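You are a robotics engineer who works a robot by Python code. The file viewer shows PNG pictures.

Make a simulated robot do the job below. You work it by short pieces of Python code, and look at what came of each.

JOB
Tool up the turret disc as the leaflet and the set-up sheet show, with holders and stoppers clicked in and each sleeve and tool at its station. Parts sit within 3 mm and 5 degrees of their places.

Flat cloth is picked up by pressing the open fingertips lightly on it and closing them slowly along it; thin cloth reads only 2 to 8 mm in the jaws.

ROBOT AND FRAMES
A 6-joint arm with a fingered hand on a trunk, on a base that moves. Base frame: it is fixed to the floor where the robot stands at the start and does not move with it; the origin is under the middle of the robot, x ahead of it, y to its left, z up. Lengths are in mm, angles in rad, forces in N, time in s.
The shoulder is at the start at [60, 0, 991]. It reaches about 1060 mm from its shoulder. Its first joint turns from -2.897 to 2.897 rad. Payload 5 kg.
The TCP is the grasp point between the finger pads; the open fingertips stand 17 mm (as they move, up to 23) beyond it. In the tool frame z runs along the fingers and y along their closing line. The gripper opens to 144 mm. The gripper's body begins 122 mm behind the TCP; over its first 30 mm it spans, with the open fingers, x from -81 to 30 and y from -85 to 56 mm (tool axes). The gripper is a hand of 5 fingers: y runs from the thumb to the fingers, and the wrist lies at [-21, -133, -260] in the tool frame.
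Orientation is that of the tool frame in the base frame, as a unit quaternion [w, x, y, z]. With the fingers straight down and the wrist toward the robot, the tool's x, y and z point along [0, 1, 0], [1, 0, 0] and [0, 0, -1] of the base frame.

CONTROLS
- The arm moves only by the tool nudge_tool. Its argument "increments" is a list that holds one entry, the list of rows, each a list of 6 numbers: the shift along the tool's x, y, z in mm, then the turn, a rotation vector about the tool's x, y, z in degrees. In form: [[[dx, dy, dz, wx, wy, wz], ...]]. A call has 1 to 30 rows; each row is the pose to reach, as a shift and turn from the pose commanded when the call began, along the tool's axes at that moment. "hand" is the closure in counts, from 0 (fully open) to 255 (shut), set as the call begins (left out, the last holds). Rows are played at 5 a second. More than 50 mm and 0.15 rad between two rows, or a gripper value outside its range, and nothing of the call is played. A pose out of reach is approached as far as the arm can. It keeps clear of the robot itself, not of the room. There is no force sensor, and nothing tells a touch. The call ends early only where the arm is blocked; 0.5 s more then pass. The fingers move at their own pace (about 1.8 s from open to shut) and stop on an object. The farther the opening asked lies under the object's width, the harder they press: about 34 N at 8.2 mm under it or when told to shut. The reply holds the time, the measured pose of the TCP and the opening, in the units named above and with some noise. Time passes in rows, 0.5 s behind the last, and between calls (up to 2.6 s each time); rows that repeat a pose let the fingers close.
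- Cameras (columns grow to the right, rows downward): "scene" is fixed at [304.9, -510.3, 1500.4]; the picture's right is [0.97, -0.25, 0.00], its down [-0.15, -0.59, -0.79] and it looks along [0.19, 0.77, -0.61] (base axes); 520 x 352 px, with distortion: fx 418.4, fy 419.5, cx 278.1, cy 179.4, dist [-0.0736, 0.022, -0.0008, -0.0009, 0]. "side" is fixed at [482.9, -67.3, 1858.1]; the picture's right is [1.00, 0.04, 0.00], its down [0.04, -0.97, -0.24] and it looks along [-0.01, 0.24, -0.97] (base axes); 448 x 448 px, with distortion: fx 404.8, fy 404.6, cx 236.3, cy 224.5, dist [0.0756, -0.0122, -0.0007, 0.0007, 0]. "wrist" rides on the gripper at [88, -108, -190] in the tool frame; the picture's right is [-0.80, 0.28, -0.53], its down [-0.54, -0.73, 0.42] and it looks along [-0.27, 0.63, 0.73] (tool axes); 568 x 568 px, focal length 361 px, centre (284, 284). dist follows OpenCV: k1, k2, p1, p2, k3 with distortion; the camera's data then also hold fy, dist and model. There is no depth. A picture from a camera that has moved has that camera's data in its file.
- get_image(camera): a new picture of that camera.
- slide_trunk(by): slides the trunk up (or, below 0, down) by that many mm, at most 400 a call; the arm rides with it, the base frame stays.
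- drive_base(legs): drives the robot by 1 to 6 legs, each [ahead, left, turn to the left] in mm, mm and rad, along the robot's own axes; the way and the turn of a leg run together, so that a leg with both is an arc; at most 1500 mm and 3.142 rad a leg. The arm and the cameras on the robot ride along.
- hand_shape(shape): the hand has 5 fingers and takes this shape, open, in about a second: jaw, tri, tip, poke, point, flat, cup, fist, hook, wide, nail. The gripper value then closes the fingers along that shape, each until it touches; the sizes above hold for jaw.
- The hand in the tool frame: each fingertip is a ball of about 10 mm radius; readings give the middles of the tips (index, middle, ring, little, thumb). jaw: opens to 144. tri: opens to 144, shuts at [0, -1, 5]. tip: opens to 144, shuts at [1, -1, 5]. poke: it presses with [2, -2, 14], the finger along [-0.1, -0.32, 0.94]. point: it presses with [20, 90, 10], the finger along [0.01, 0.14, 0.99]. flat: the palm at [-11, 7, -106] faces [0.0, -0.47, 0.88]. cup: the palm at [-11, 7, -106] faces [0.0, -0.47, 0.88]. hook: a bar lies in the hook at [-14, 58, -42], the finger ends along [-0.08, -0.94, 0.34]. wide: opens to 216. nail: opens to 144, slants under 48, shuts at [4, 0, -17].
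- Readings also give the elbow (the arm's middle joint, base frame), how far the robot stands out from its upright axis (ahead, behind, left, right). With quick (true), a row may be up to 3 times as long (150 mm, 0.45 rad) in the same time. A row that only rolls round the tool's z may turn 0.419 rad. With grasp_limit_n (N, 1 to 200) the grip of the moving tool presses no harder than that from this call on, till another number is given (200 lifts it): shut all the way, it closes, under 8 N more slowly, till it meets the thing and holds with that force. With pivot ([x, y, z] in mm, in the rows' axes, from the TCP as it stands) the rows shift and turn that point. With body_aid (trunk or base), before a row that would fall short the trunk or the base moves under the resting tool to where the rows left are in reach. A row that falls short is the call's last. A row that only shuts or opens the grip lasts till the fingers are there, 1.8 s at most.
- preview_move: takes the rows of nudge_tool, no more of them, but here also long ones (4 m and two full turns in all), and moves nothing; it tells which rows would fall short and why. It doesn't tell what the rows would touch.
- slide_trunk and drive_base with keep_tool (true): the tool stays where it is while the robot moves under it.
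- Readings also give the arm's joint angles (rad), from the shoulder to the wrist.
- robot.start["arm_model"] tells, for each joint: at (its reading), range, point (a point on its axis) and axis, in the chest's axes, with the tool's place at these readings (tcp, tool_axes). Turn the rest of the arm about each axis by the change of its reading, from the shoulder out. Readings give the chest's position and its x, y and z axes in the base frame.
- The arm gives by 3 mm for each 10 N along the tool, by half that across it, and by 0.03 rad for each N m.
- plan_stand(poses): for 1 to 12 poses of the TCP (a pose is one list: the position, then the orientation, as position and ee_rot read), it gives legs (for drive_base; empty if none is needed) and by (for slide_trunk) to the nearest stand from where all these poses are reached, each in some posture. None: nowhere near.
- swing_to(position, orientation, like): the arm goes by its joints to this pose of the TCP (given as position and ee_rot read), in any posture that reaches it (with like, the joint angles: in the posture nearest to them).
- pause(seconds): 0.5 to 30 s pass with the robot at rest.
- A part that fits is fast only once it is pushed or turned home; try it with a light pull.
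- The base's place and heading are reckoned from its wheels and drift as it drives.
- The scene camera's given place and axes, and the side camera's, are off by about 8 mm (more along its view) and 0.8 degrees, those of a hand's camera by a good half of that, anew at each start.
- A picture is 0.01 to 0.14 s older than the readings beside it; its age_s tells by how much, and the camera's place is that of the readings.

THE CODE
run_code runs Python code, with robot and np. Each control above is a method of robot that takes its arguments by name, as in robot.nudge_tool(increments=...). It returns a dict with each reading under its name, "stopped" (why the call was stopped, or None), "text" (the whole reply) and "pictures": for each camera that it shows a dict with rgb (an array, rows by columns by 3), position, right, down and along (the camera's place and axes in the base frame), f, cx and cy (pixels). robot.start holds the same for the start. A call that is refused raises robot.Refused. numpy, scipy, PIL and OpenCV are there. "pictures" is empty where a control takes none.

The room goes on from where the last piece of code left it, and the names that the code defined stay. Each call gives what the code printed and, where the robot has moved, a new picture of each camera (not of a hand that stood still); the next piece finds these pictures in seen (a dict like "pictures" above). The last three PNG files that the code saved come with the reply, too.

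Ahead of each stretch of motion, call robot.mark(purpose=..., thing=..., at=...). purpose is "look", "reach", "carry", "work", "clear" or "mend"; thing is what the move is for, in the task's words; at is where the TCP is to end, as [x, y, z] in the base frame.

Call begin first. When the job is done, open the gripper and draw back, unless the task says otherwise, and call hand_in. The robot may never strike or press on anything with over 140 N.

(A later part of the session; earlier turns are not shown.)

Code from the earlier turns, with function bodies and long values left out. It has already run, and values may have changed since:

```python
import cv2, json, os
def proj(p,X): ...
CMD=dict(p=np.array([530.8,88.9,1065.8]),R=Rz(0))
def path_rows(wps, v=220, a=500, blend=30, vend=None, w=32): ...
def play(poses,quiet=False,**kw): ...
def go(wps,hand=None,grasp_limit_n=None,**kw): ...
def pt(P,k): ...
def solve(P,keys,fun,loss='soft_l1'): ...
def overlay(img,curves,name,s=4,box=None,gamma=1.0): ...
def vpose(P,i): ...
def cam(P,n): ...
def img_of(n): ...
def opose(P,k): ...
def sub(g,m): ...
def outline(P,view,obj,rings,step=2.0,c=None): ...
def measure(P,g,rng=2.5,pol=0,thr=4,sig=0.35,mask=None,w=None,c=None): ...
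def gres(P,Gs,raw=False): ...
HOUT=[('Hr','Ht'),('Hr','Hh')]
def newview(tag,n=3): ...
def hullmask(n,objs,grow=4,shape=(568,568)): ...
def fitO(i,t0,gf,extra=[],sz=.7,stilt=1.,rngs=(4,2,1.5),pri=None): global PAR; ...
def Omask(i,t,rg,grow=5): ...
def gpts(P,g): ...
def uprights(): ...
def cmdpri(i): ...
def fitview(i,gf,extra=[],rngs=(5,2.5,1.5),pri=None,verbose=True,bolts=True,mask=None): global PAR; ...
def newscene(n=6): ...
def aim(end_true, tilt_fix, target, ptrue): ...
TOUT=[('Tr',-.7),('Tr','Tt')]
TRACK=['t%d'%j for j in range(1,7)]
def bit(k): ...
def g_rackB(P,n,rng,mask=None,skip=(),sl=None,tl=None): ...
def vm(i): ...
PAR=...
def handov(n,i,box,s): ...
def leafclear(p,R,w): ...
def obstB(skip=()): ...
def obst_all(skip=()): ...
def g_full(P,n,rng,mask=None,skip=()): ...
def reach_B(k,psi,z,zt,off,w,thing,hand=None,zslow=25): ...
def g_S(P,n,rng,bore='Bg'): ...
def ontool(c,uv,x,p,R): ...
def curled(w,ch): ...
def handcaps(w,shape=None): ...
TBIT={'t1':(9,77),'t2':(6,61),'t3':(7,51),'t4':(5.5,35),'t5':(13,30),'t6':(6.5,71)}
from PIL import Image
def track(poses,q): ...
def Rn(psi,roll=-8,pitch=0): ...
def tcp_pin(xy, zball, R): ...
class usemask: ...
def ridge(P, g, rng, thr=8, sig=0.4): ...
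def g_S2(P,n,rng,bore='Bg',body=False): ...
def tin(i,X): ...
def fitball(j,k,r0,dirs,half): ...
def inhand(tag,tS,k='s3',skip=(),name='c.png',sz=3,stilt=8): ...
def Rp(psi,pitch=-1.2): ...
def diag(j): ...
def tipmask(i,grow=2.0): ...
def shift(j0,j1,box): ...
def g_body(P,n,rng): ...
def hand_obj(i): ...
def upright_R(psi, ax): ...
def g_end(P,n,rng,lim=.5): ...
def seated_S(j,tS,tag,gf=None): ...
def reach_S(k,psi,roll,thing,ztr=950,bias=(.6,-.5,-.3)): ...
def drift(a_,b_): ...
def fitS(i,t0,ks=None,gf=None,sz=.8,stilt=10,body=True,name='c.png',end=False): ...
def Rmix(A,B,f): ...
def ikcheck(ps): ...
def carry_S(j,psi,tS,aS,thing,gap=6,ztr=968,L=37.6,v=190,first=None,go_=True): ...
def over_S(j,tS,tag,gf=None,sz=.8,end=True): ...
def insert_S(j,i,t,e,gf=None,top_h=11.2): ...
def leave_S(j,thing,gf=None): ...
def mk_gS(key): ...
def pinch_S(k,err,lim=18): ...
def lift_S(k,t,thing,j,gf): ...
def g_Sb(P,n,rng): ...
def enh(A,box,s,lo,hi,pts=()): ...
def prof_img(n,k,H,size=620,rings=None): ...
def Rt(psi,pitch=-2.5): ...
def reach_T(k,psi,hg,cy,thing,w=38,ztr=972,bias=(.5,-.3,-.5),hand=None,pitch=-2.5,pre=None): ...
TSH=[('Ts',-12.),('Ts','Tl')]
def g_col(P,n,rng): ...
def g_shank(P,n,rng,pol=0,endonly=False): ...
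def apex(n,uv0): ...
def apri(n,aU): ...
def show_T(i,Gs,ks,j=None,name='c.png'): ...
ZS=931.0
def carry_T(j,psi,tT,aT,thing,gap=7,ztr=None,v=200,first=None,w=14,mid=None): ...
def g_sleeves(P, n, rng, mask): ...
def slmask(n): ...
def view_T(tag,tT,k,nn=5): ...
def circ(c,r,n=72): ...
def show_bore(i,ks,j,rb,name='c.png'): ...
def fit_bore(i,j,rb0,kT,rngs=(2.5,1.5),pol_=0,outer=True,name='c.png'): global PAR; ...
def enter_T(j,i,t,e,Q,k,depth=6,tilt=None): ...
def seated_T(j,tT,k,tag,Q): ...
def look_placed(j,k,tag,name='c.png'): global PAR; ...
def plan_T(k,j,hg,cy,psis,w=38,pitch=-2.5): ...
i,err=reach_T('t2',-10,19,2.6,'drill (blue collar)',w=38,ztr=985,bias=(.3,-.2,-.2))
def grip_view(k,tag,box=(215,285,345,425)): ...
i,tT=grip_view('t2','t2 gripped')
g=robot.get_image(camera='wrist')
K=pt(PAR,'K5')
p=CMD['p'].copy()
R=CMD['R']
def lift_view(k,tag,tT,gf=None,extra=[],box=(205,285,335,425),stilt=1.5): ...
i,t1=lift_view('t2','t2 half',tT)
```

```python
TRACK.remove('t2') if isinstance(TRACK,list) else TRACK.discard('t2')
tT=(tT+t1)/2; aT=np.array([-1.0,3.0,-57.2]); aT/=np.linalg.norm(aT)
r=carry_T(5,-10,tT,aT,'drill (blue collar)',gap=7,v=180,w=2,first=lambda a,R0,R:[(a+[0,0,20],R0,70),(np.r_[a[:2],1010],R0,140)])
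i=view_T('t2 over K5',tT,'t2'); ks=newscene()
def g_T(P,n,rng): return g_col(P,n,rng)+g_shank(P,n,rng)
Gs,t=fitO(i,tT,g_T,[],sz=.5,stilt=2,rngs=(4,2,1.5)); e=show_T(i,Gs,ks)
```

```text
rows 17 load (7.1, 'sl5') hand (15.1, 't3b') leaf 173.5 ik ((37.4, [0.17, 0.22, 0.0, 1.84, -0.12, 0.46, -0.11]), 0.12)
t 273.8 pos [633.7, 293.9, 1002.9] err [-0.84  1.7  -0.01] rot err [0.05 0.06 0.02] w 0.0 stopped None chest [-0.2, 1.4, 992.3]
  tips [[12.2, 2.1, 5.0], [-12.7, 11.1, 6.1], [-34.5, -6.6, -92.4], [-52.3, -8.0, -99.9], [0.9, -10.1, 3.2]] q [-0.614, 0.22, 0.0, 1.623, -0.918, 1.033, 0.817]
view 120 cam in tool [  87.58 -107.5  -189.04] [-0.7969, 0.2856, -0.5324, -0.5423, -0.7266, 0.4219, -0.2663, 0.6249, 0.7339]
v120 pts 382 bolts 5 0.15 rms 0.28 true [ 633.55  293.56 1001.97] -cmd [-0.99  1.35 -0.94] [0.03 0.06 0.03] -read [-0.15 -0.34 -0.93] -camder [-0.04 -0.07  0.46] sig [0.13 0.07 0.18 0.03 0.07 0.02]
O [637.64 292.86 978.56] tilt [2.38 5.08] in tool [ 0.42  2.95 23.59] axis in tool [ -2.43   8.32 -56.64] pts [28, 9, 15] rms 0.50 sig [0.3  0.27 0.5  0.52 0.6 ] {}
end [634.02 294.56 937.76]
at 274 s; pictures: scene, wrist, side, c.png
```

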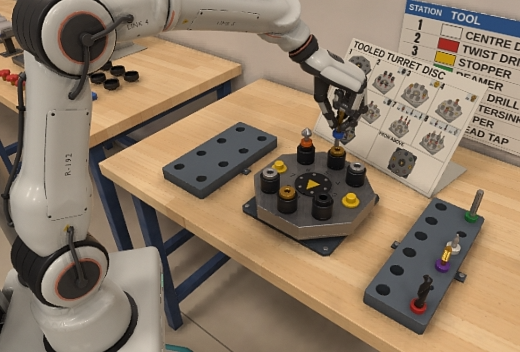

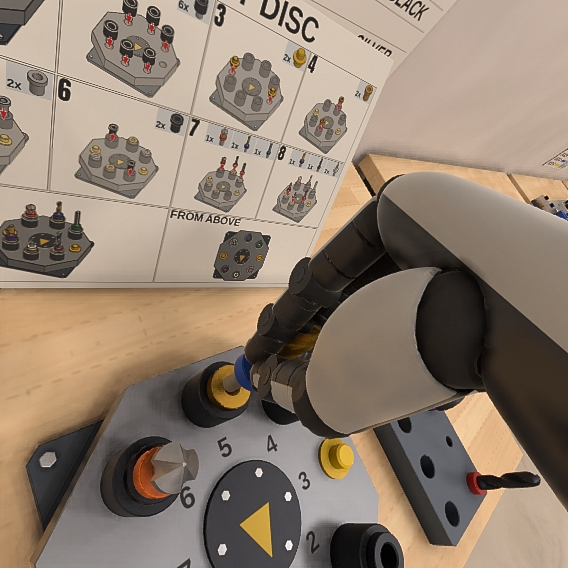

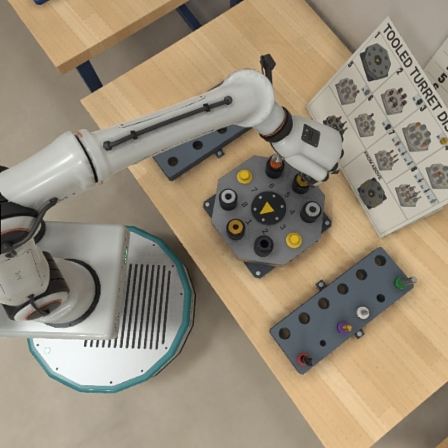

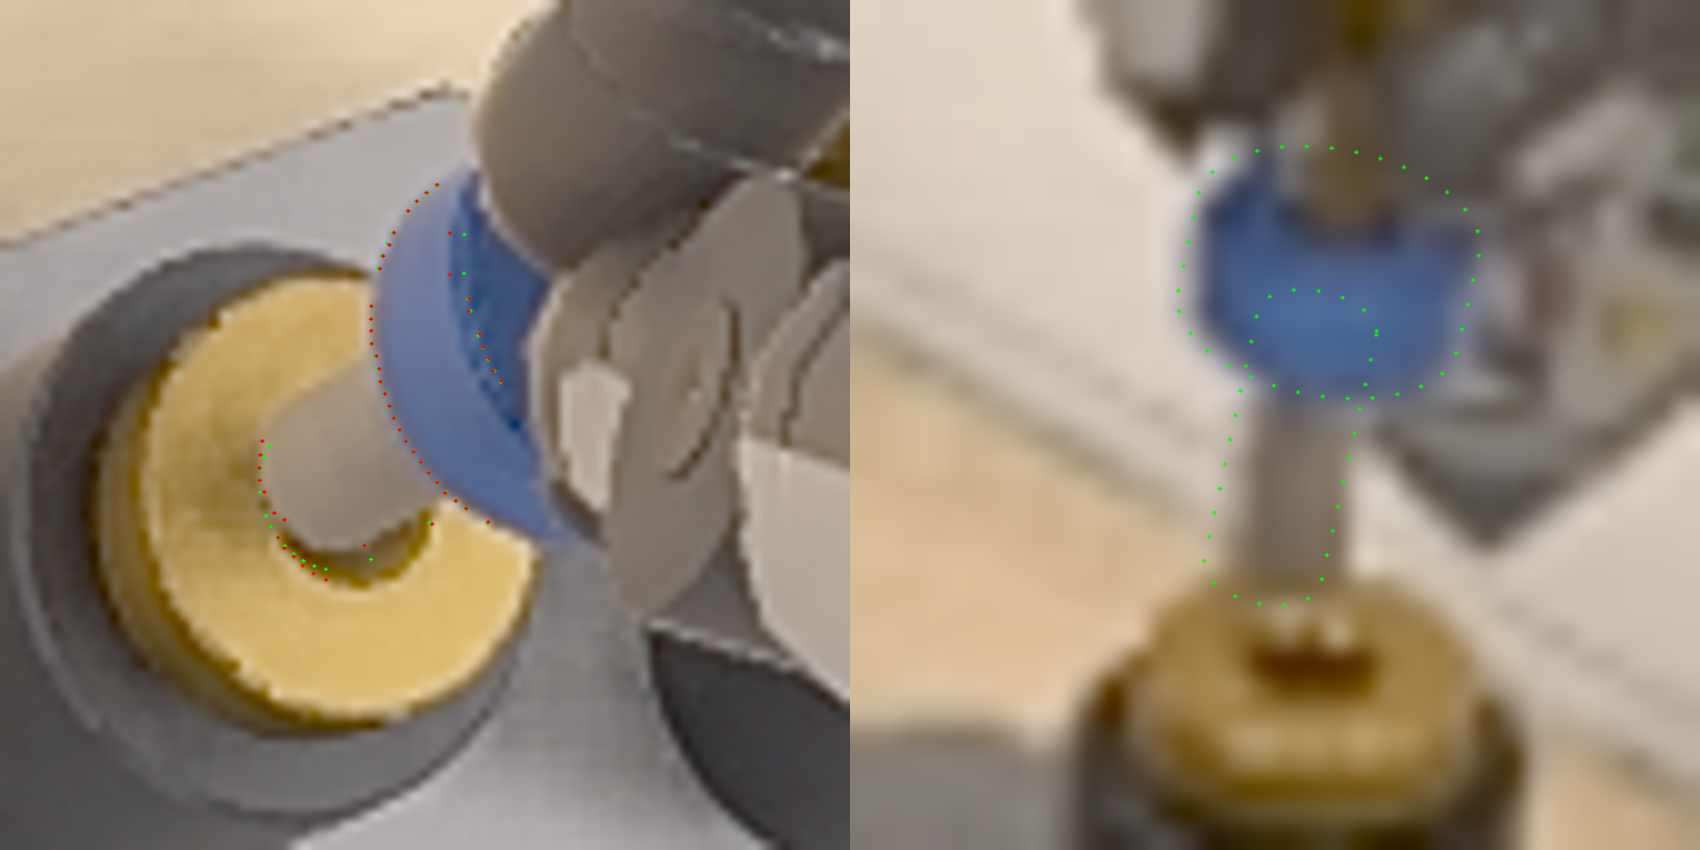

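```python
n='v%d'%i
Image.fromarray(np.hstack([overlay(img_of(n),[],None,8,(215,310,335,410),.5)])).save('c.png')
```

```text
at 274 s; pictures: c.png
```

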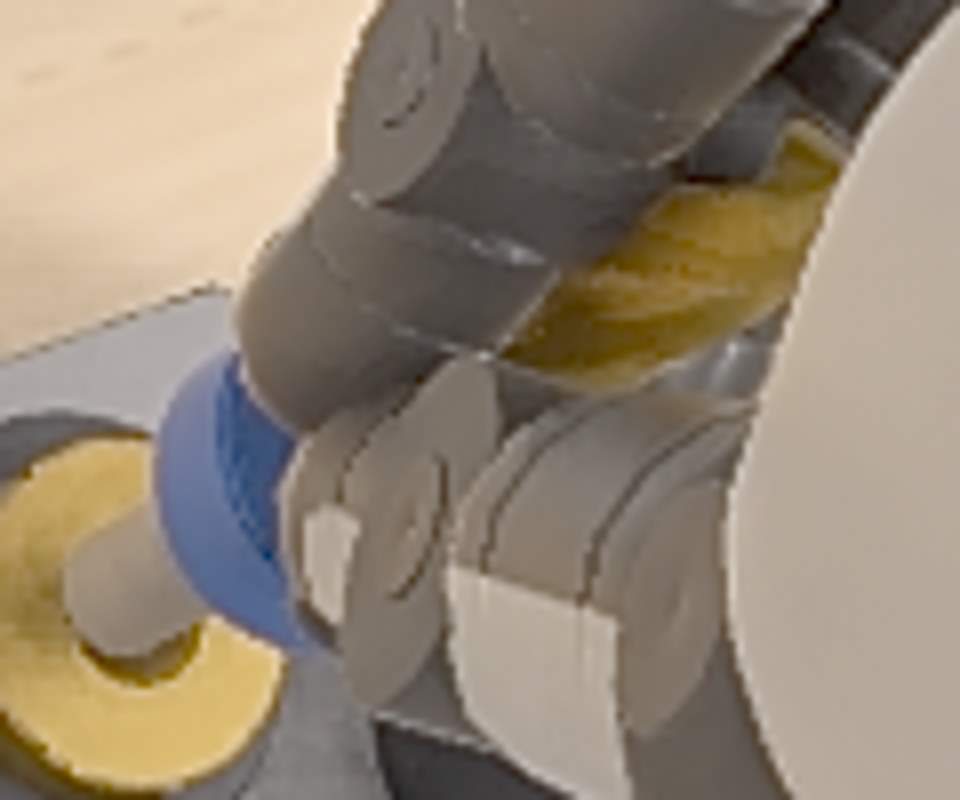

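```python
def scene_du(ks,j):
    g=outline(PAR,ks,'K%d'%j,[('rK',-3.),('rK',-22.)] if 'rK' in PAR else HOUT,.8); g=sub(g,abs(g['nr'][:,0])>.9); g=measure(PAR,g,1.5,1,thr=4)
    r_=gres(PAR,[g],True)[0]; L=g['nr'][:,0]<0; 
    return -(np.median(r_[~L])-np.median(r_[L]))/2,(L.sum(),(~L).sum()),np.median(r_[L]),np.median(r_[~L])
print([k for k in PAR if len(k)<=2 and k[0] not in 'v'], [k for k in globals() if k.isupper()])
print(uprights()[:3])
```

```text
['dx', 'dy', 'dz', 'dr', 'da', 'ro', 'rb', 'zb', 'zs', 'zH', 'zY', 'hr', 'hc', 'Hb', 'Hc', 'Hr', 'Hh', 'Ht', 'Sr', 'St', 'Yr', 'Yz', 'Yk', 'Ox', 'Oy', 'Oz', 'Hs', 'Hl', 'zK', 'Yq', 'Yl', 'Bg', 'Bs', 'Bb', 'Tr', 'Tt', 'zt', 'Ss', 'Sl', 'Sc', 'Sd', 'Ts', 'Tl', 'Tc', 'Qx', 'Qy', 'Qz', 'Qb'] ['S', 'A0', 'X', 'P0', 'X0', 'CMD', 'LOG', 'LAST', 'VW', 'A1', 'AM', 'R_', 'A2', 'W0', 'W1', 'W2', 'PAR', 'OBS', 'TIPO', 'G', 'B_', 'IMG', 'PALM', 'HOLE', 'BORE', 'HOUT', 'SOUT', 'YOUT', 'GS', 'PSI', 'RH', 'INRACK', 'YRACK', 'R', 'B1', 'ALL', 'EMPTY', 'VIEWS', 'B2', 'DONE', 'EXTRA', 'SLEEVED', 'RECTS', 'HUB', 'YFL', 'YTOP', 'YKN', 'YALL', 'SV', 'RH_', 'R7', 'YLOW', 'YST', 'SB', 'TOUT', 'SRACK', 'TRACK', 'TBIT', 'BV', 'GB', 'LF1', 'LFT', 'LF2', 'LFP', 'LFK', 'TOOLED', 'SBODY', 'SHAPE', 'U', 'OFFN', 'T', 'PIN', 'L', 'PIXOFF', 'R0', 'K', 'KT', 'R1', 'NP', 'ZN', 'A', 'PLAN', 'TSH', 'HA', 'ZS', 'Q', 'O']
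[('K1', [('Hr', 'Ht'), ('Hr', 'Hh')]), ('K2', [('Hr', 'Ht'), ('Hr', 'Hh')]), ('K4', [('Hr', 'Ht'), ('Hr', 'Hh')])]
at 274 s; pictures: none, as the robot has not moved
```

```python
def scene_du(ks,j):
    g=outline(PAR,ks,'K%d'%j,[('Hr',-3.),('Hr',-22.)],.6); g=sub(g,abs(g['nr'][:,0])>.9); g=measure(PAR,g,1.5,1,thr=4)
    r_=gres(PAR,[g],True)[0]; L=g['nr'][:,0]<0
    return float((np.median(r_[L])-np.median(r_[~L]))/2),(L.sum(),(~L).sum()),np.median(r_[L]),np.median(r_[~L])
for j in (4,5,6,8,1,2): print(j,scene_du(ks,j))
def g_sh2(P,n,rng,w=(0,0,1.),pol=-1,thr=3):
    g=outline(P,n,'O',TSH,.9); fl=hullmask(n,[('O',TOUT)],2)
    with usemask(int(n[1:]),tipmask(int(n[1:]),3)): return [measure(P,g,rng,pol,thr=thr,sig=.3,mask=fl,w=w)]
def g_sc(P,ks,du=0.,rng=1.5,side=0,pol=1,z=(-15.,-35.),col=True):
    g=outline(P,ks,'O',[('Ts',z[0]),('Ts',z[1])],.6); g=sub(g,(abs(g['nr'][:,0])>.95)&(g['nr'][:,0]*side>=0)); g=measure(P,g,rng,pol,thr=5,sig=.2)
    Gs=[g]
    if col:
        g=outline(P,ks,'O',TOUT,.6); g=sub(g,g['nr'][:,0]<-.8); Gs.append(measure(P,g,rng,pol,thr=5,sig=.35))
    Gs=[g for g in Gs if g]
    for g in Gs: g['uv']=g['uv']-[du,0]
    return Gs
du=scene_du(ks,5)[0]
PAR['Ts']=5.1
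Gs,t=fitO(i,tT,lambda P,n,rng:g_col(P,n,rng)+g_sh2(P,n,rng),['Ts'],sz=.5,stilt=3,rngs=(4,2,1.5)); print('wrist only end',opose(PAR,'O')[0]+opose(PAR,'O')[1][:,2]*PAR['Tl'])
Gs,t=fitO(i,tT,lambda P,n,rng:g_col(P,n,rng)+g_sh2(P,n,rng)+g_sc(P,ks,du),['Ts','Tl'],sz=.5,stilt=3,rngs=(4,2,1.5),pri=lambda P:[(P['Tl']+41)/1.]); e=show_T(i,Gs,ks); print(e-np.r_[pt(PAR,'K5')[:2],ZS])
```

```text
4 (0.04173362658122468, (np.int64(14), np.int64(11)), np.float64(0.17966365501268972), np.float64(0.09619640185024035))
5 (-0.016314191306631726, (np.int64(9), np.int64(8)), np.float64(0.1827607538928012), np.float64(0.21538913650606464))
6 (-0.04961182409193867, (np.int64(14), np.int64(14)), np.float64(-0.020840470647130505), np.float64(0.07838317753674684))
8 (-0.029819716996086605, (np.int64(11), np.int64(14)), np.float64(0.02346122172544256), np.float64(0.08310065571761577))
1 (0.13529107852581684, (np.int64(15), np.int64(14)), np.float64(0.48798062976977175), np.float64(0.21739847271813803))
2 (-0.11526483949411635, (np.int64(15), np.int64(8)), np.float64(0.10532530871919557), np.float64(0.3358549877074283))
O [637.57 292.78 978.51] tilt [2.74 3.42] in tool [ 0.33  2.89 23.64] axis in tool [ -3.08   6.76 -56.82] pts [31, 10, 33] rms 0.39 sig [0.29 0.26 0.5  0.36 0.4  0.12] {'Ts': 5.54}
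wrist only end [635.13 294.74 937.64]
O [637.59 292.74 978.36] tilt [1.85 2.5 ] in tool [ 0.3   2.9  23.79] axis in tool [ -2.37   5.71 -56.97] pts [29, 6, 34, 15, 8] rms 0.35 sig [0.27 0.26 0.46 0.66 0.65 0.1  0.84] {'Ts': 5.51, 'Tl': -42.27}
end [635.75 294.1  936.16]
[-2.23  4.32  5.16]
at 274 s; pictures: c.png
```

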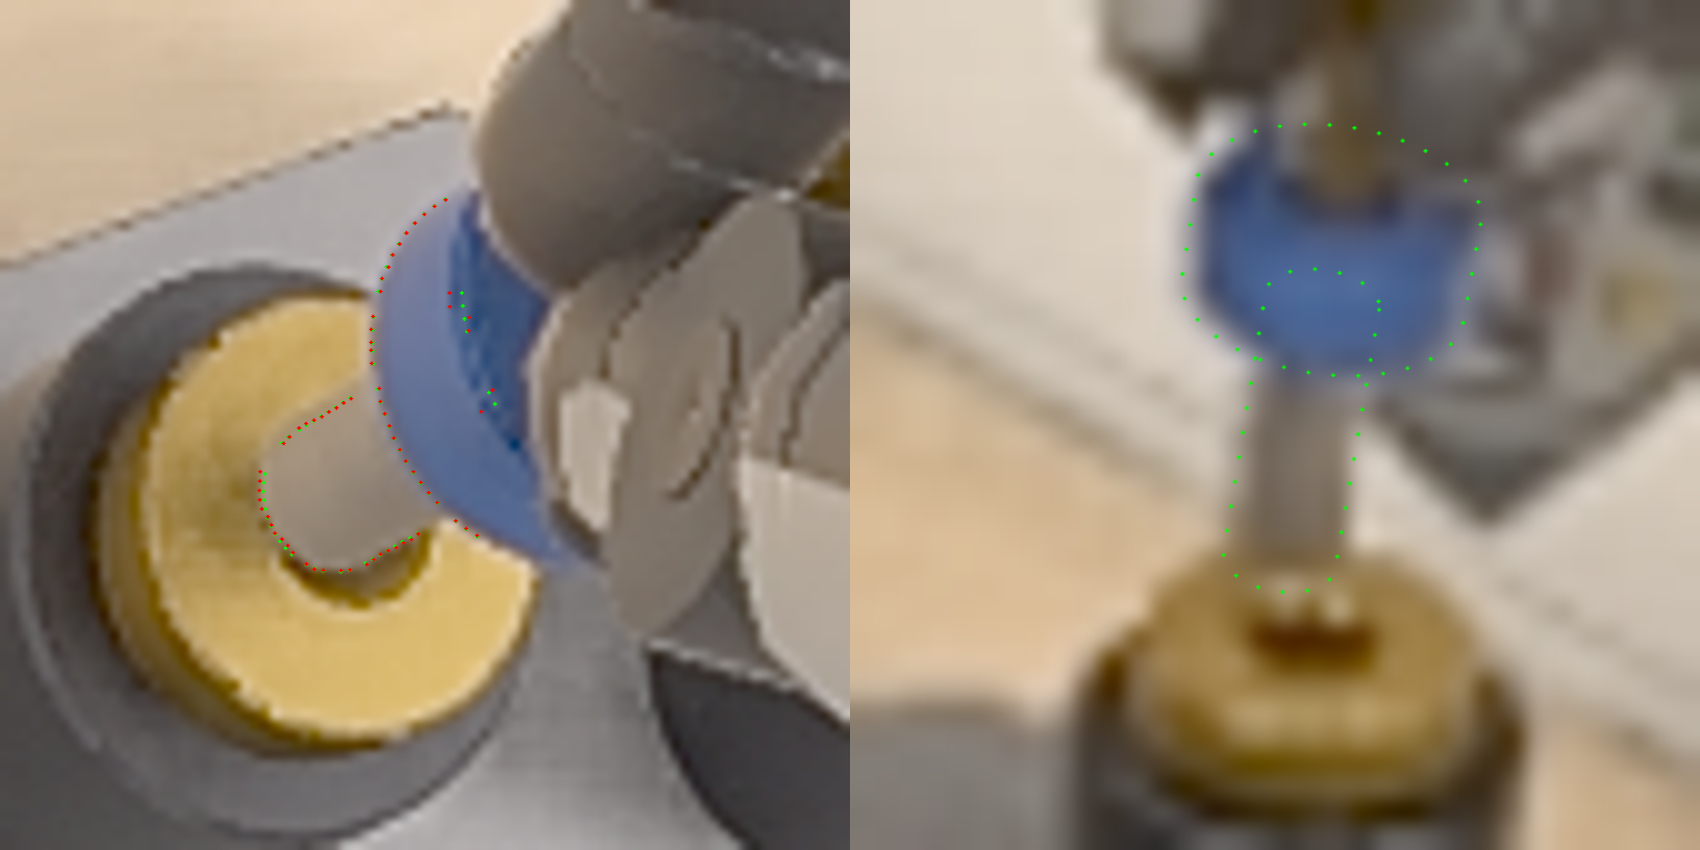

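```python
ks=newscene(16); cs=cam(PAR,ks); Q=np.r_[pt(PAR,'K5')[:2],ZS]; u=proj(cs,Q+[0,0,18])[0]; print(u,proj(cs,e),proj(cs,Q),proj(cs,pt(PAR,'O')))
I=img_of(ks).astype(float); x0=int(u[0])-7; 
np.set_printoptions(linewidth=200)
print('   ',np.arange(x0,x0+16)+.5)
for y in range(int(u[1])-14,int(u[1])+14): print(y+.5,(I[y,x0:x0+16]@[.299,.587,.114]).round().astype(int))
Image.fromarray(overlay(img_of(ks),[],None,24,(int(u[0])-17,int(u[1])-20,int(u[0])+17,int(u[1])+17),.6)).save('c.png')
```

```text
[338.09 142.8 ] [[336.18 146.41]] [[337.45 149.  ]] [[338.59 131.79]]
    [331.5 332.5 333.5 334.5 335.5 336.5 337.5 338.5 339.5 340.5 341.5 342.5 343.5 344.5 345.5 346.5]
128.5 [68 30 94 78 43 72 71 40 34 32 38 41 43 40 36 62]
129.5 [162  98 168  95  35  60  45  38  32  32  36  38  39  36  58 107]
130.5 [193 176 102  35  32  52  44  40  35  37  38  33  33  33  53  78]
131.5 [192 155  35  26  36  26  30  38  33  26  39  47  51  53  45  40]
132.5 [188 128  40  37  40  34  29  32  29  23  42  37  35  50  46  49]
133.5 [187 119  44  45  44  44  46  46  45  44  46  43  44  75  68  48]
134.5 [183 124  43  47  50  53  54  53  55  50  47  45  62  90  89  47]
135.5 [177 117  39  46  53  58  59  58  60  53  51  53  76  74  80  46]
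136.5 [181 153  71  41  50  54  54  53  53  51  49  51  75  51  53  51]
137.5 [181 178 147  78  46  51  54  53  52  52  49  60  84  52  33  41]
138.5 [177 177 182 158  83  45  54  49  48  53  55  77  97  95  62  49]
139.5 [143 167 173 141  76  51  61  74  87  65  65  65  58  52  52  63]
140.5 [161 147 156 136  71  56  65  74  86  51  63  76  77  77  78  76]
141.5 [163 168 165 111  61  62  70  80 131  96  39  53  65  71  72  69]
142.5 [133 157 165 114  60  64  72  79 166 170  78  41  43  45  44  41]
143.5 [130 138 146 106  58  62  69  72 159 178 157  82  42  40  40  72]
144.5 [149 152 135  84  55  59  65  69 165 163 166 154  88  48  88 147]
145.5 [154 157 137  77  55  55  61  70 174 169 165 162 152 134 158 171]
146.5 [157 126  86  67  55  54  58  69  97 102 134 159 157 153 162 164]
147.5 [109  82  77  72  84 109  90  95  79  81  87 114 158 156 140 151]
148.5 [ 78  81  79  63  53  73  51 112  70  84  86  83 118 159 161 145]
149.5 [ 77  83  87  66  25  19  17  24  28  71  87  84  88 131 157 157]
150.5 [ 86  88  92  93  53  31  32  31  42  84  88  86  91  95 123 153]
151.5 [ 71  77  88  89  81  75  74  76  87  89  90  89  86  39  78 134]
152.5 [ 53  50  70 104 116 105 106 102 118 106  98  76  71  33  45 115]
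153.5 [ 48  40  46  73  86  78  82  79  91  79  73  58  56  30  23 110]
154.5 [ 28  34  36  35  37  39  44  45  47  48  51  53  35  19  31 127]
155.5 [ 16  13  21  32  38  41  43  48  46  47  36  31  18  17  50 145]
at 274 s; pictures: c.png
```

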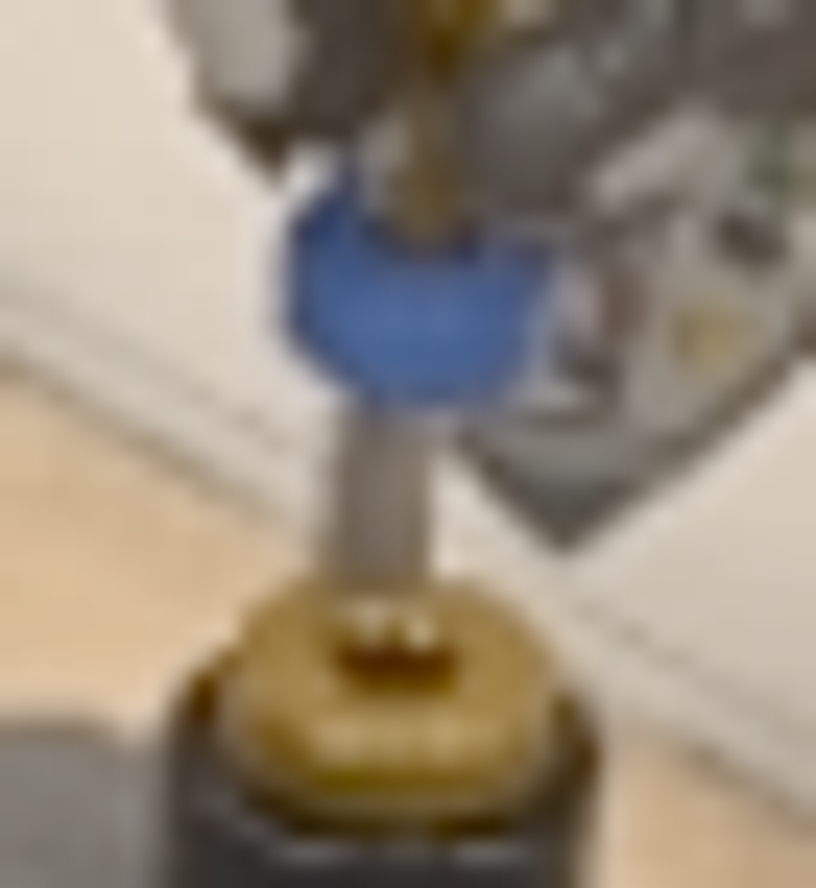

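```python
def fit_gold(i,j,rb0=6.7,name='c.png',zs=1.0,sxy=.3):
    global PAR
    n='v%d'%i; K=pt(PAR,'K%d'%j); PAR.update(Qx=K[0],Qy=K[1],Qz=ZS,Qb=rb0)
    m=hullmask(n,[('O',TSH),('O',TOUT)],1)
    for rng in (2.5,1.5):
        with usemask(i,tipmask(i,3)):
            Gs=[measure(PAR,outline(PAR,n,'Q',[('Qb',0.)],1.0),rng,1,thr=8,sig=.3,mask=m)]
            g=outline(PAR,n,'Q',[('Sr',-.7),('Sr','St')],1.2); Gs.append(measure(PAR,sub(g,g['nr']@[.95,-.3]>-.1),rng,-1,thr=4,sig=.3,mask=m,w=(1,0,-1.)))
            g=outline(PAR,n,'Q',[('Sr',-.7),('Sr','St')],1.2); Gs.append(measure(PAR,sub(g,g['nr']@[.95,-.3]<-.1),rng,-1,thr=3,sig=.6,mask=m,w=(1,0,-1.)))
        Gs=[g for g in Gs if g]
        PAR,s,sg=solve(PAR,['Qx','Qy','Qz','Qb'],lambda P:np.r_[gres(P,Gs)/2,(pt(P,'Q')-K)[:2]/sxy,(P['Qz']-ZS)/zs,(P['Qb']-rb0)/.3])
    Q=pt(PAR,'Q'); c=cam(PAR,n); uw=proj(c,Q+[0,0,3])[0].astype(int)
    Image.fromarray(overlay(img_of(n),[(proj(c,gpts(PAR,g)),(0,255,0)) for g in Gs]+[(g['uv'],(255,0,0)) for g in Gs]+[(proj(c,circ(Q,PAR['Qb'])),(0,255,255))],None,14,(uw[0]-30,uw[1]-30,uw[0]+30,uw[1]+30),.5)).save(name)
    print('Q-K',Q-np.r_[K[:2],ZS],'rb %.2f'%PAR['Qb'],'pts',[len(g['a']) for g in Gs],'sig',np.array(list(sg.values()))); return Q
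Q=fit_gold(i,5); print(e-Q, proj(cs,Q)); c=cam(PAR,n); ray_=(e-c['position'])/np.linalg.norm(e-c['position']); print(ray_, ray_@cs['right'], ray_@cs['down'])
```

```text
Q-K [-0.42 -0.11  1.27] rb 7.26 pts [12, 18, 24] sig [0.27 0.28 0.71 0.21]
[-1.81  4.43  3.89] [[337.35 148.61]]
[ 0.35 -0.36 -0.86] 0.42705928306722046 0.8482009800817175
at 274 s; pictures: c.png
```

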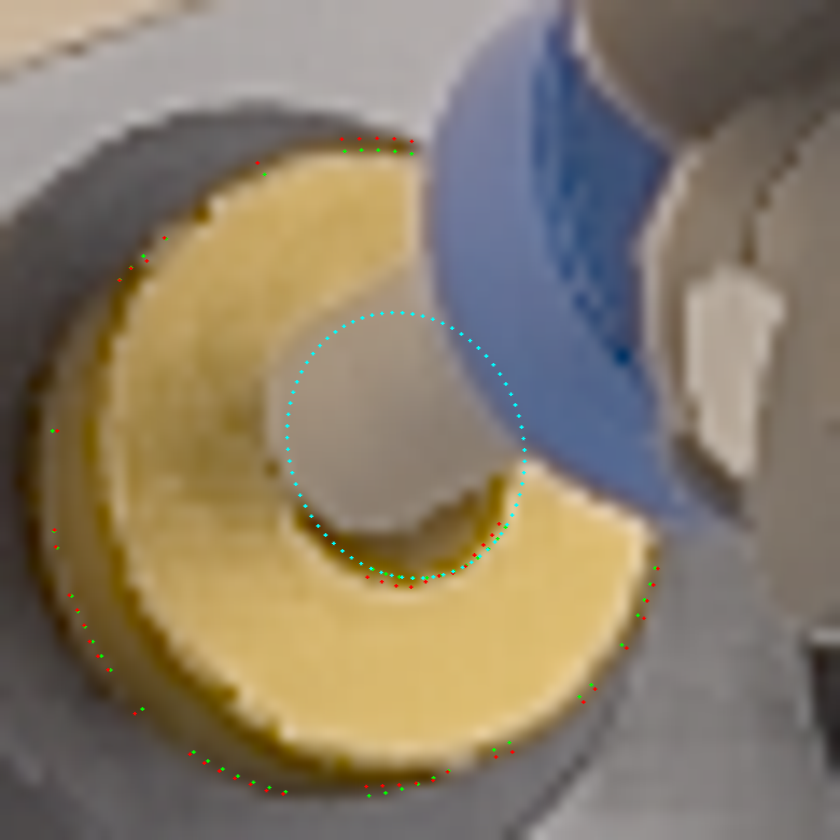

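```python
def fit_gold(i,j,rb0=6.7,name='c.png',zs=1.0,sxy=.3,rt0=15.9):
    global PAR
    n='v%d'%i; K=pt(PAR,'K%d'%j); PAR.update(Qx=K[0],Qy=K[1],Qz=ZS,Qb=rb0,Qr=rt0)
    m=hullmask(n,[('O',TSH),('O',TOUT)],1)
    for rng in (2.5,1.5):
        with usemask(i,tipmask(i,3)):
            Gs=[measure(PAR,outline(PAR,n,'Q',[('Qb',0.)],1.0),rng,1,thr=8,sig=.3,mask=m)]
            Gs.append(measure(PAR,outline(PAR,n,'Q',[('Qr',0.)],1.2),rng,-1,thr=6,sig=.3,mask=m))
        Gs=[g for g in Gs if g]
        PAR,s,sg=solve(PAR,['Qx','Qy','Qz','Qb','Qr'],lambda P:np.r_[gres(P,Gs)/2,(pt(P,'Q')-K)[:2]/sxy,(P['Qz']-ZS)/zs,(P['Qb']-rb0)/.3,(P['Qr']-rt0)/.4])
    Q=pt(PAR,'Q'); c=cam(PAR,n); uw=proj(c,Q+[0,0,3])[0].astype(int)
    Image.fromarray(overlay(img_of(n),[(proj(c,gpts(PAR,g)),(0,255,0)) for g in Gs]+[(g['uv'],(255,0,0)) for g in Gs]+[(proj(c,circ(Q,PAR['Qb'])),(0,255,255))],None,14,(uw[0]-30,uw[1]-30,uw[0]+30,uw[1]+30),.5)).save(name)
    print('Q-K',Q-np.r_[K[:2],ZS],'rb %.2f rt %.2f'%(PAR['Qb'],PAR['Qr']),'pts',[len(g['a']) for g in Gs],'sig',np.array(list(sg.values()))); return Q
Q=fit_gold(i,5); print(e-Q, proj(cs,Q))
```

```text
Q-K [-0.23  0.02 -1.01] rb 7.17 rt 16.81 pts [14, 62] sig [0.24 0.24 0.58 0.16 0.08]
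[-2.    4.29  6.17] [[337.32 149.35]]
at 274 s; pictures: c.png
```

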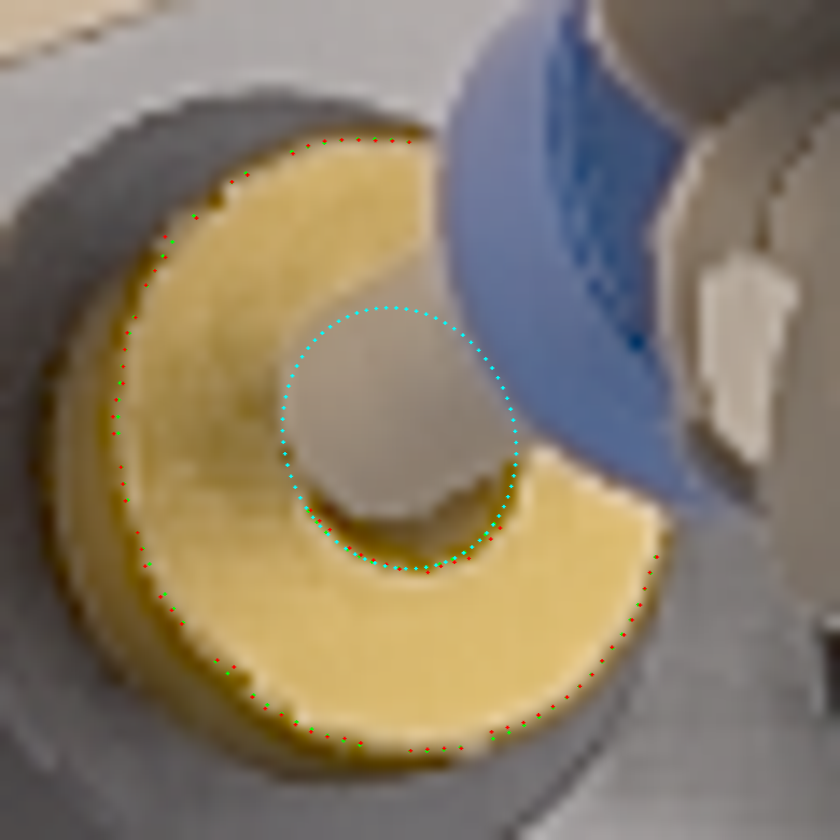

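```python
ZS=930.2; PAR['Tl']=-42.3
e=np.array([636.15,293.85,935.9]); p,Rv=vpose(PAR,i); off=p-CMD['p']
p1,R1=aim(e,(-1.5,-2.0),Q+[0,0,2.8],p); p1[:2]+=.55*off[:2]; print(p1-CMD['p'])
r=play([((CMD['p']+p1)/2+[0,0,.3],Rmix(CMD['R'],R1,.5)),(p1,R1)])
tT=t.copy()
def hover_T(j,k,tT,fitQ,gf,sz=.5,tl=.7,sc=True,**kw):
    global ks
    i=view_T('%s above K%d'%(k,j),tT,k); ks=newscene(12); Tl0=PAR['Tl']
    Gs,t=fitO(i,tT,lambda P,n,rng:g_col(P,n,rng)[:1]+gf(P,n,rng)+(g_sc(P,ks,scene_du(ks,j)[0],**kw) if sc else []),['Tl'],sz=sz,stilt=3,rngs=(3,2,1.5),pri=lambda P:[(P['Tl']-Tl0)/tl]); e=show_T(i,Gs,ks)
    Q=fitQ(i,j,name='d.png'); print('end - bore',e-Q); return i,t,e,Q
i,t,e,Q=hover_T(5,'t2',tT,fit_gold,g_sh2)
```

```text
[-1.26 -1.57 -3.26]
t 275.1 pos [634.2, 290.5, 999.7] err [ 0.92 -0.14  0.05] rot err [0.25 0.22 0.  ] w 0.0 stopped None chest [-0.2, 1.4, 992.3]
  tips [[12.2, 2.1, 5.0], [-12.7, 11.1, 6.1], [-34.5, -6.6, -92.4], [-52.3, -8.0, -99.9], [0.9, -10.1, 3.2]] q [-0.63, 0.209, 0.0, 1.66, -0.984, 1.018, 0.883]
view 121 cam in tool [  89.05 -109.6  -188.9 ] [-0.7955, 0.2828, -0.536, -0.5434, -0.7244, 0.4242, -0.2683, 0.6287, 0.7299]
v121 pts 397 bolts 5 0.26 rms 0.28 true [632.81 291.07 998.02] -cmd [-0.48  0.43 -1.63] [ 0.14  0.07 -0.02] -read [-1.39  0.57 -1.68] -camder [-0.35 -0.29 -0.82] sig [0.13 0.07 0.16 0.03 0.07 0.02]
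O [637.5  289.64 974.73] tilt [1.35 0.44] in tool [ 0.23  2.76 23.64] axis in tool [ -3.25   5.79 -56.91] pts [27, 37, 15, 8] rms 0.26 sig [0.26 0.25 0.39 0.53 0.52 0.58] {'Tl': -42.11}
end [637.17 290.63 932.64]
Q-K [-0.1   0.   -0.33] rb 6.78 rt 16.83 pts [20, 71] sig [0.21 0.21 0.46 0.14 0.07]
end - bore [-0.7   0.84  2.76]
at 275 s; pictures: scene, wrist, side, c.png, d.png
```

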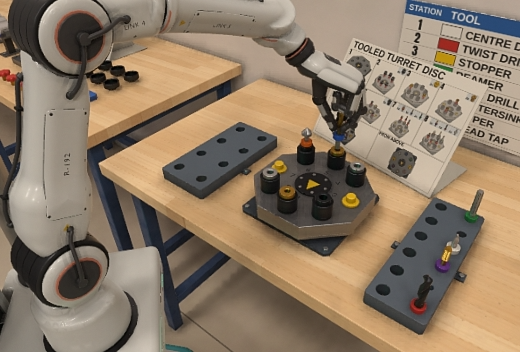

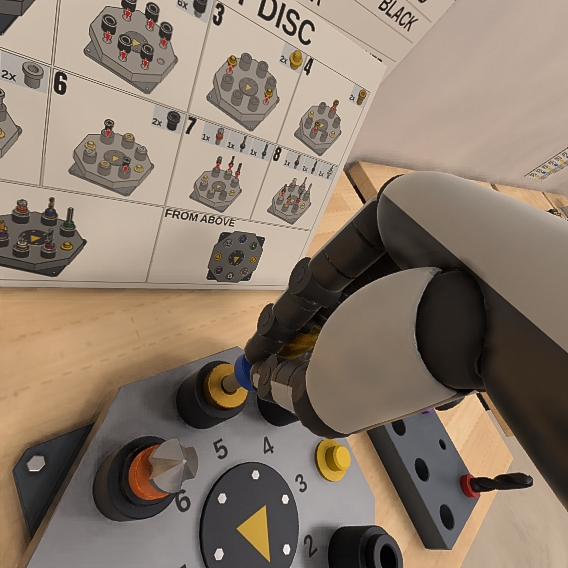

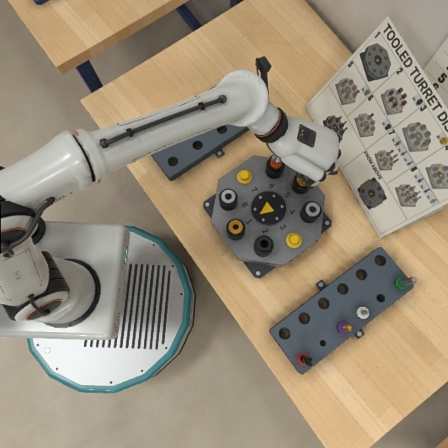

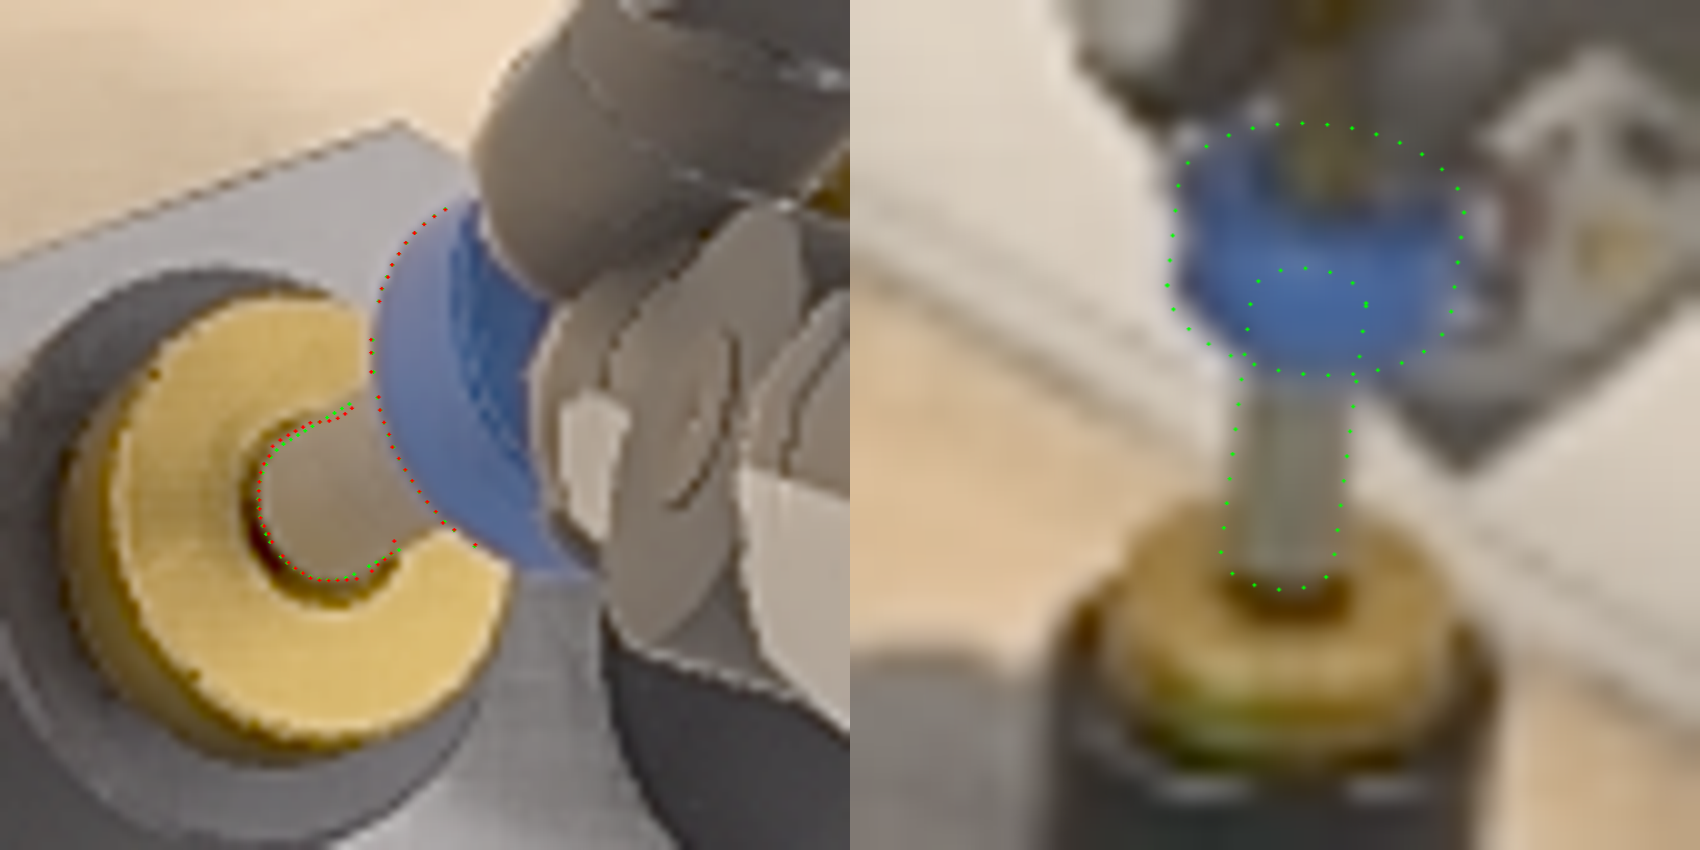

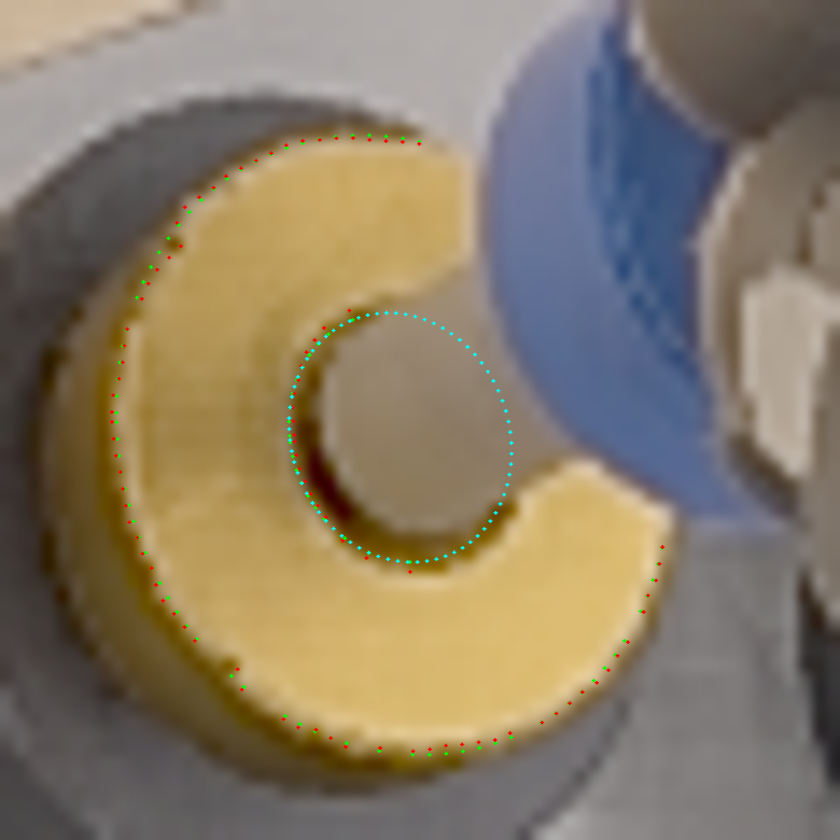

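```python
def enter_T(j,i,t,e,Q,k,depth=7,tilt=None,relax=.3):
    p,Rv=vpose(PAR,i); off=p-CMD['p']; z0=off[2]; h=min(2.0,(e-Q)[2]-.8)
    tl=tilt if tilt is not None else (-PAR['Otx'],-PAR['Oty'])
    p1,R1=aim(e,tl,Q+[0,0,h],p); p1[:2]+=relax*off[:2]; p2=p1-[0,0,h+depth]
    big=max(np.linalg.norm((p1-CMD['p'])[:2]),(CMD['p']-p1)[2]/2)>2.2
    ps=([((CMD['p']+p1)/2+[0,0,.3],Rmix(CMD['R'],R1,.5))] if big else [])+[(p1,R1),(p1-[0,0,3.5],R1),(p2,R1)]
    print('shift',p1-CMD['p'])
    r=play(ps)
    i=view_T('in K%d'%j,t,k,4); p,Rv=vpose(PAR,i); z1=p[2]-CMD['p'][2]
    Gs,t1=fitO(i,t,lambda P,n,rng:g_col(P,n,rng)[:1],[],sz=.7,stilt=.5,rngs=(4,2,1.5)); print('z offsets',z0,z1,'in hand moved',t1-t)
    n='v%d'%i; c=cam(PAR,n); uw=proj(c,pt(PAR,'O')-[0,0,22])[0].astype(int)
    a=overlay(img_of(n),[(proj(c,gpts(PAR,g)),(0,255,0)) for g in Gs]+[(proj(c,gpts(PAR,outline(PAR,n,'O',TSH))),(0,255,255))],None,9,(uw[0]-45,uw[1]-45,uw[0]+45,uw[1]+45),.5)
    ks=newscene(); cs=cam(PAR,ks); u=proj(cs,Q+[0,0,15])[0].astype(int)
    b=overlay(img_of(ks),[(proj(cs,gpts(PAR,outline(PAR,ks,'O',rg,1))),(0,255,0)) for rg in (TOUT,TSH)],None,24,(u[0]-17,u[1]-17,u[0]+17,u[1]+17),.6)
    Image.fromarray(np.hstack([a,cv2.resize(b,(810,810))])).save('c.png')
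    return i,t1
i,t1=enter_T(5,i,t,e+[.25,-.15,-.2],Q,'t2',tilt=(-1.0,-.2))
```

```text
shift [ 0.08  0.59 -0.84]
t 276.1 pos [632.9, 291.5, 989.9] err [-0.46  0.28 -0.16] rot err [ 0.02  0.29 -0.05] w 0.0 stopped None chest [-0.1, 1.5, 992.3]
  tips [[12.2, 2.1, 5.0], [-12.7, 11.1, 6.1], [-34.5, -6.6, -92.4], [-52.3, -8.0, -99.9], [0.9, -10.1, 3.2]] q [-0.637, 0.225, 0.0, 1.665, -1.014, 1.018, 0.902]
view 122 cam in tool [  88.4  -106.69 -189.07] [-0.7969, 0.2849, -0.5327, -0.5425, -0.7256, 0.4234, -0.2659, 0.6264, 0.7328]
v122 pts 388 bolts 4 0.25 rms 0.26 true [634.   291.   989.03] -cmd [ 0.64 -0.23 -1.03] [-0.02  0.1  -0.04] -read [ 1.1  -0.5  -0.87] -camder [-0.15 -0.87  0.24] sig [0.12 0.07 0.16 0.03 0.07 0.02]
O [638.53 289.12 965.74] tilt [-0.03  0.02] in tool [ 0.22  2.53 23.66] axis in tool [ -3.08   5.51 -56.95] pts [30] rms 0.12 sig [0.4  0.36 0.69 0.5  0.5 ] {}
z offsets -1.6348056281850631 -1.0307077423785813 in hand moved [-0.01 -0.23  0.02]
at 276 s; pictures: scene, wrist, side, c.png
```

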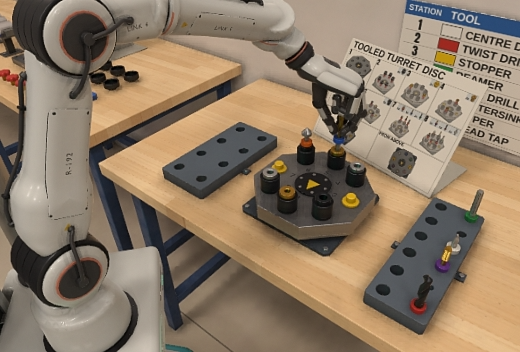

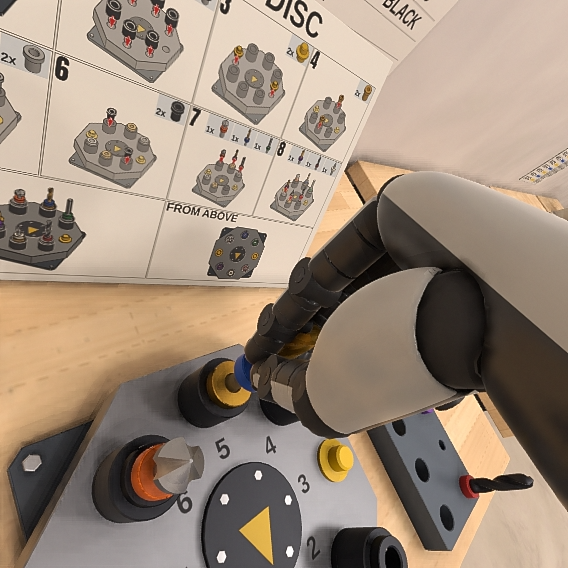

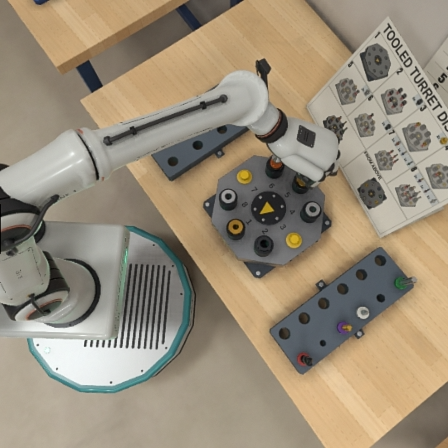

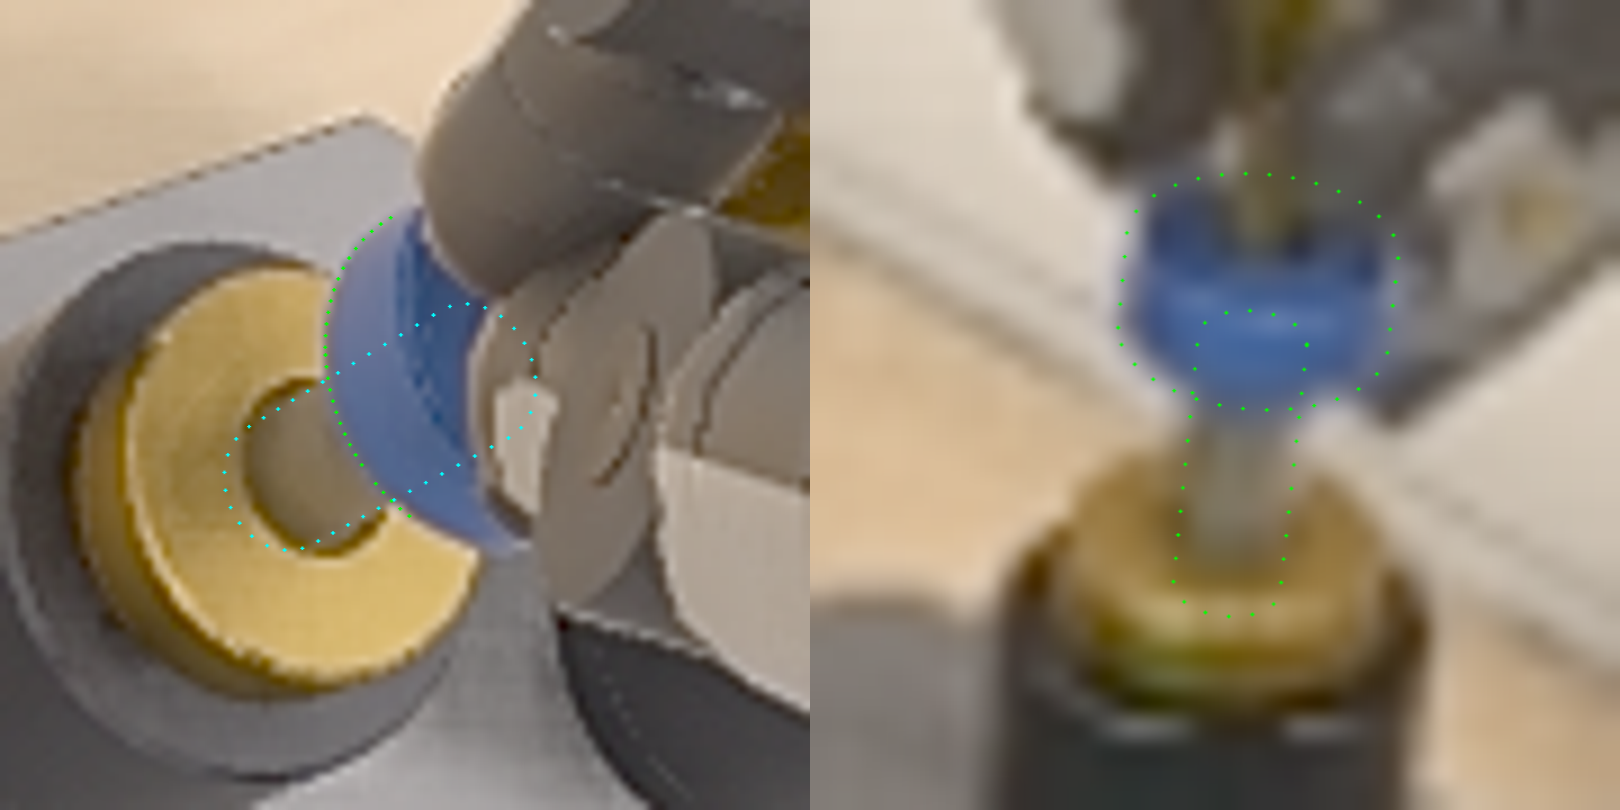

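```python
def seat_T(j,t1,k,Q,top=10.8):
    O=pt(PAR,'O'); d=np.r_[-(O-Q)[:2]*.7,max(Q[2],930.)+top-O[2]]; print(d)
    r=go([(CMD['p']+d,CMD['R'])],v=45,a=200)
    return seated_T(j,t1,k,'seated '+k,Q)
i,t2=seat_T(5,t1,'t2',Q)
```

```text
[ -0.46   0.47 -24.94]
t 277.1 pos [633.2, 290.4, 965.9] err [ 0.3  -1.29  0.79] rot err [-0.09  0.05  0.03] w 0.0 stopped None chest [-0.3, 1.4, 992.4]
  tips [[12.2, 2.1, 5.0], [-12.7, 11.1, 6.1], [-34.5, -6.6, -92.4], [-52.3, -8.0, -99.9], [0.9, -10.1, 3.2]] q [-0.639, 0.239, 0.0, 1.707, -1.035, 0.969, 0.972]
view 123 cam in tool [  87.99 -108.21 -189.86] [-0.7974, 0.2858, -0.5314, -0.5417, -0.7271, 0.4218, -0.2658, 0.6242, 0.7346]
v123 pts 388 bolts 3 0.20 rms 0.29 true [633.   291.33 965.62] -cmd [ 0.1  -0.37  0.51] [-0.01  0.    0.01] -read [-0.2   0.93 -0.28] -camder [0.69 0.51 0.58] sig [0.09 0.06 0.14 0.02 0.06 0.02]
O [637.98 289.87 942.71] tilt [ 0.38 -0.04] in tool [ 0.67  2.9  23.3 ] axis in tool [ -3.47   5.62 -56.92] pts [26, 10] rms 0.48 sig [0.31 0.3  0.57 0.93 0.94] {}
z off 0.5082680196435376 in hand moved [ 0.45  0.37 -0.36] collar top over sleeve [ 0.11  0.08 12.84]
at 277 s; pictures: scene, wrist, side, c.png
```

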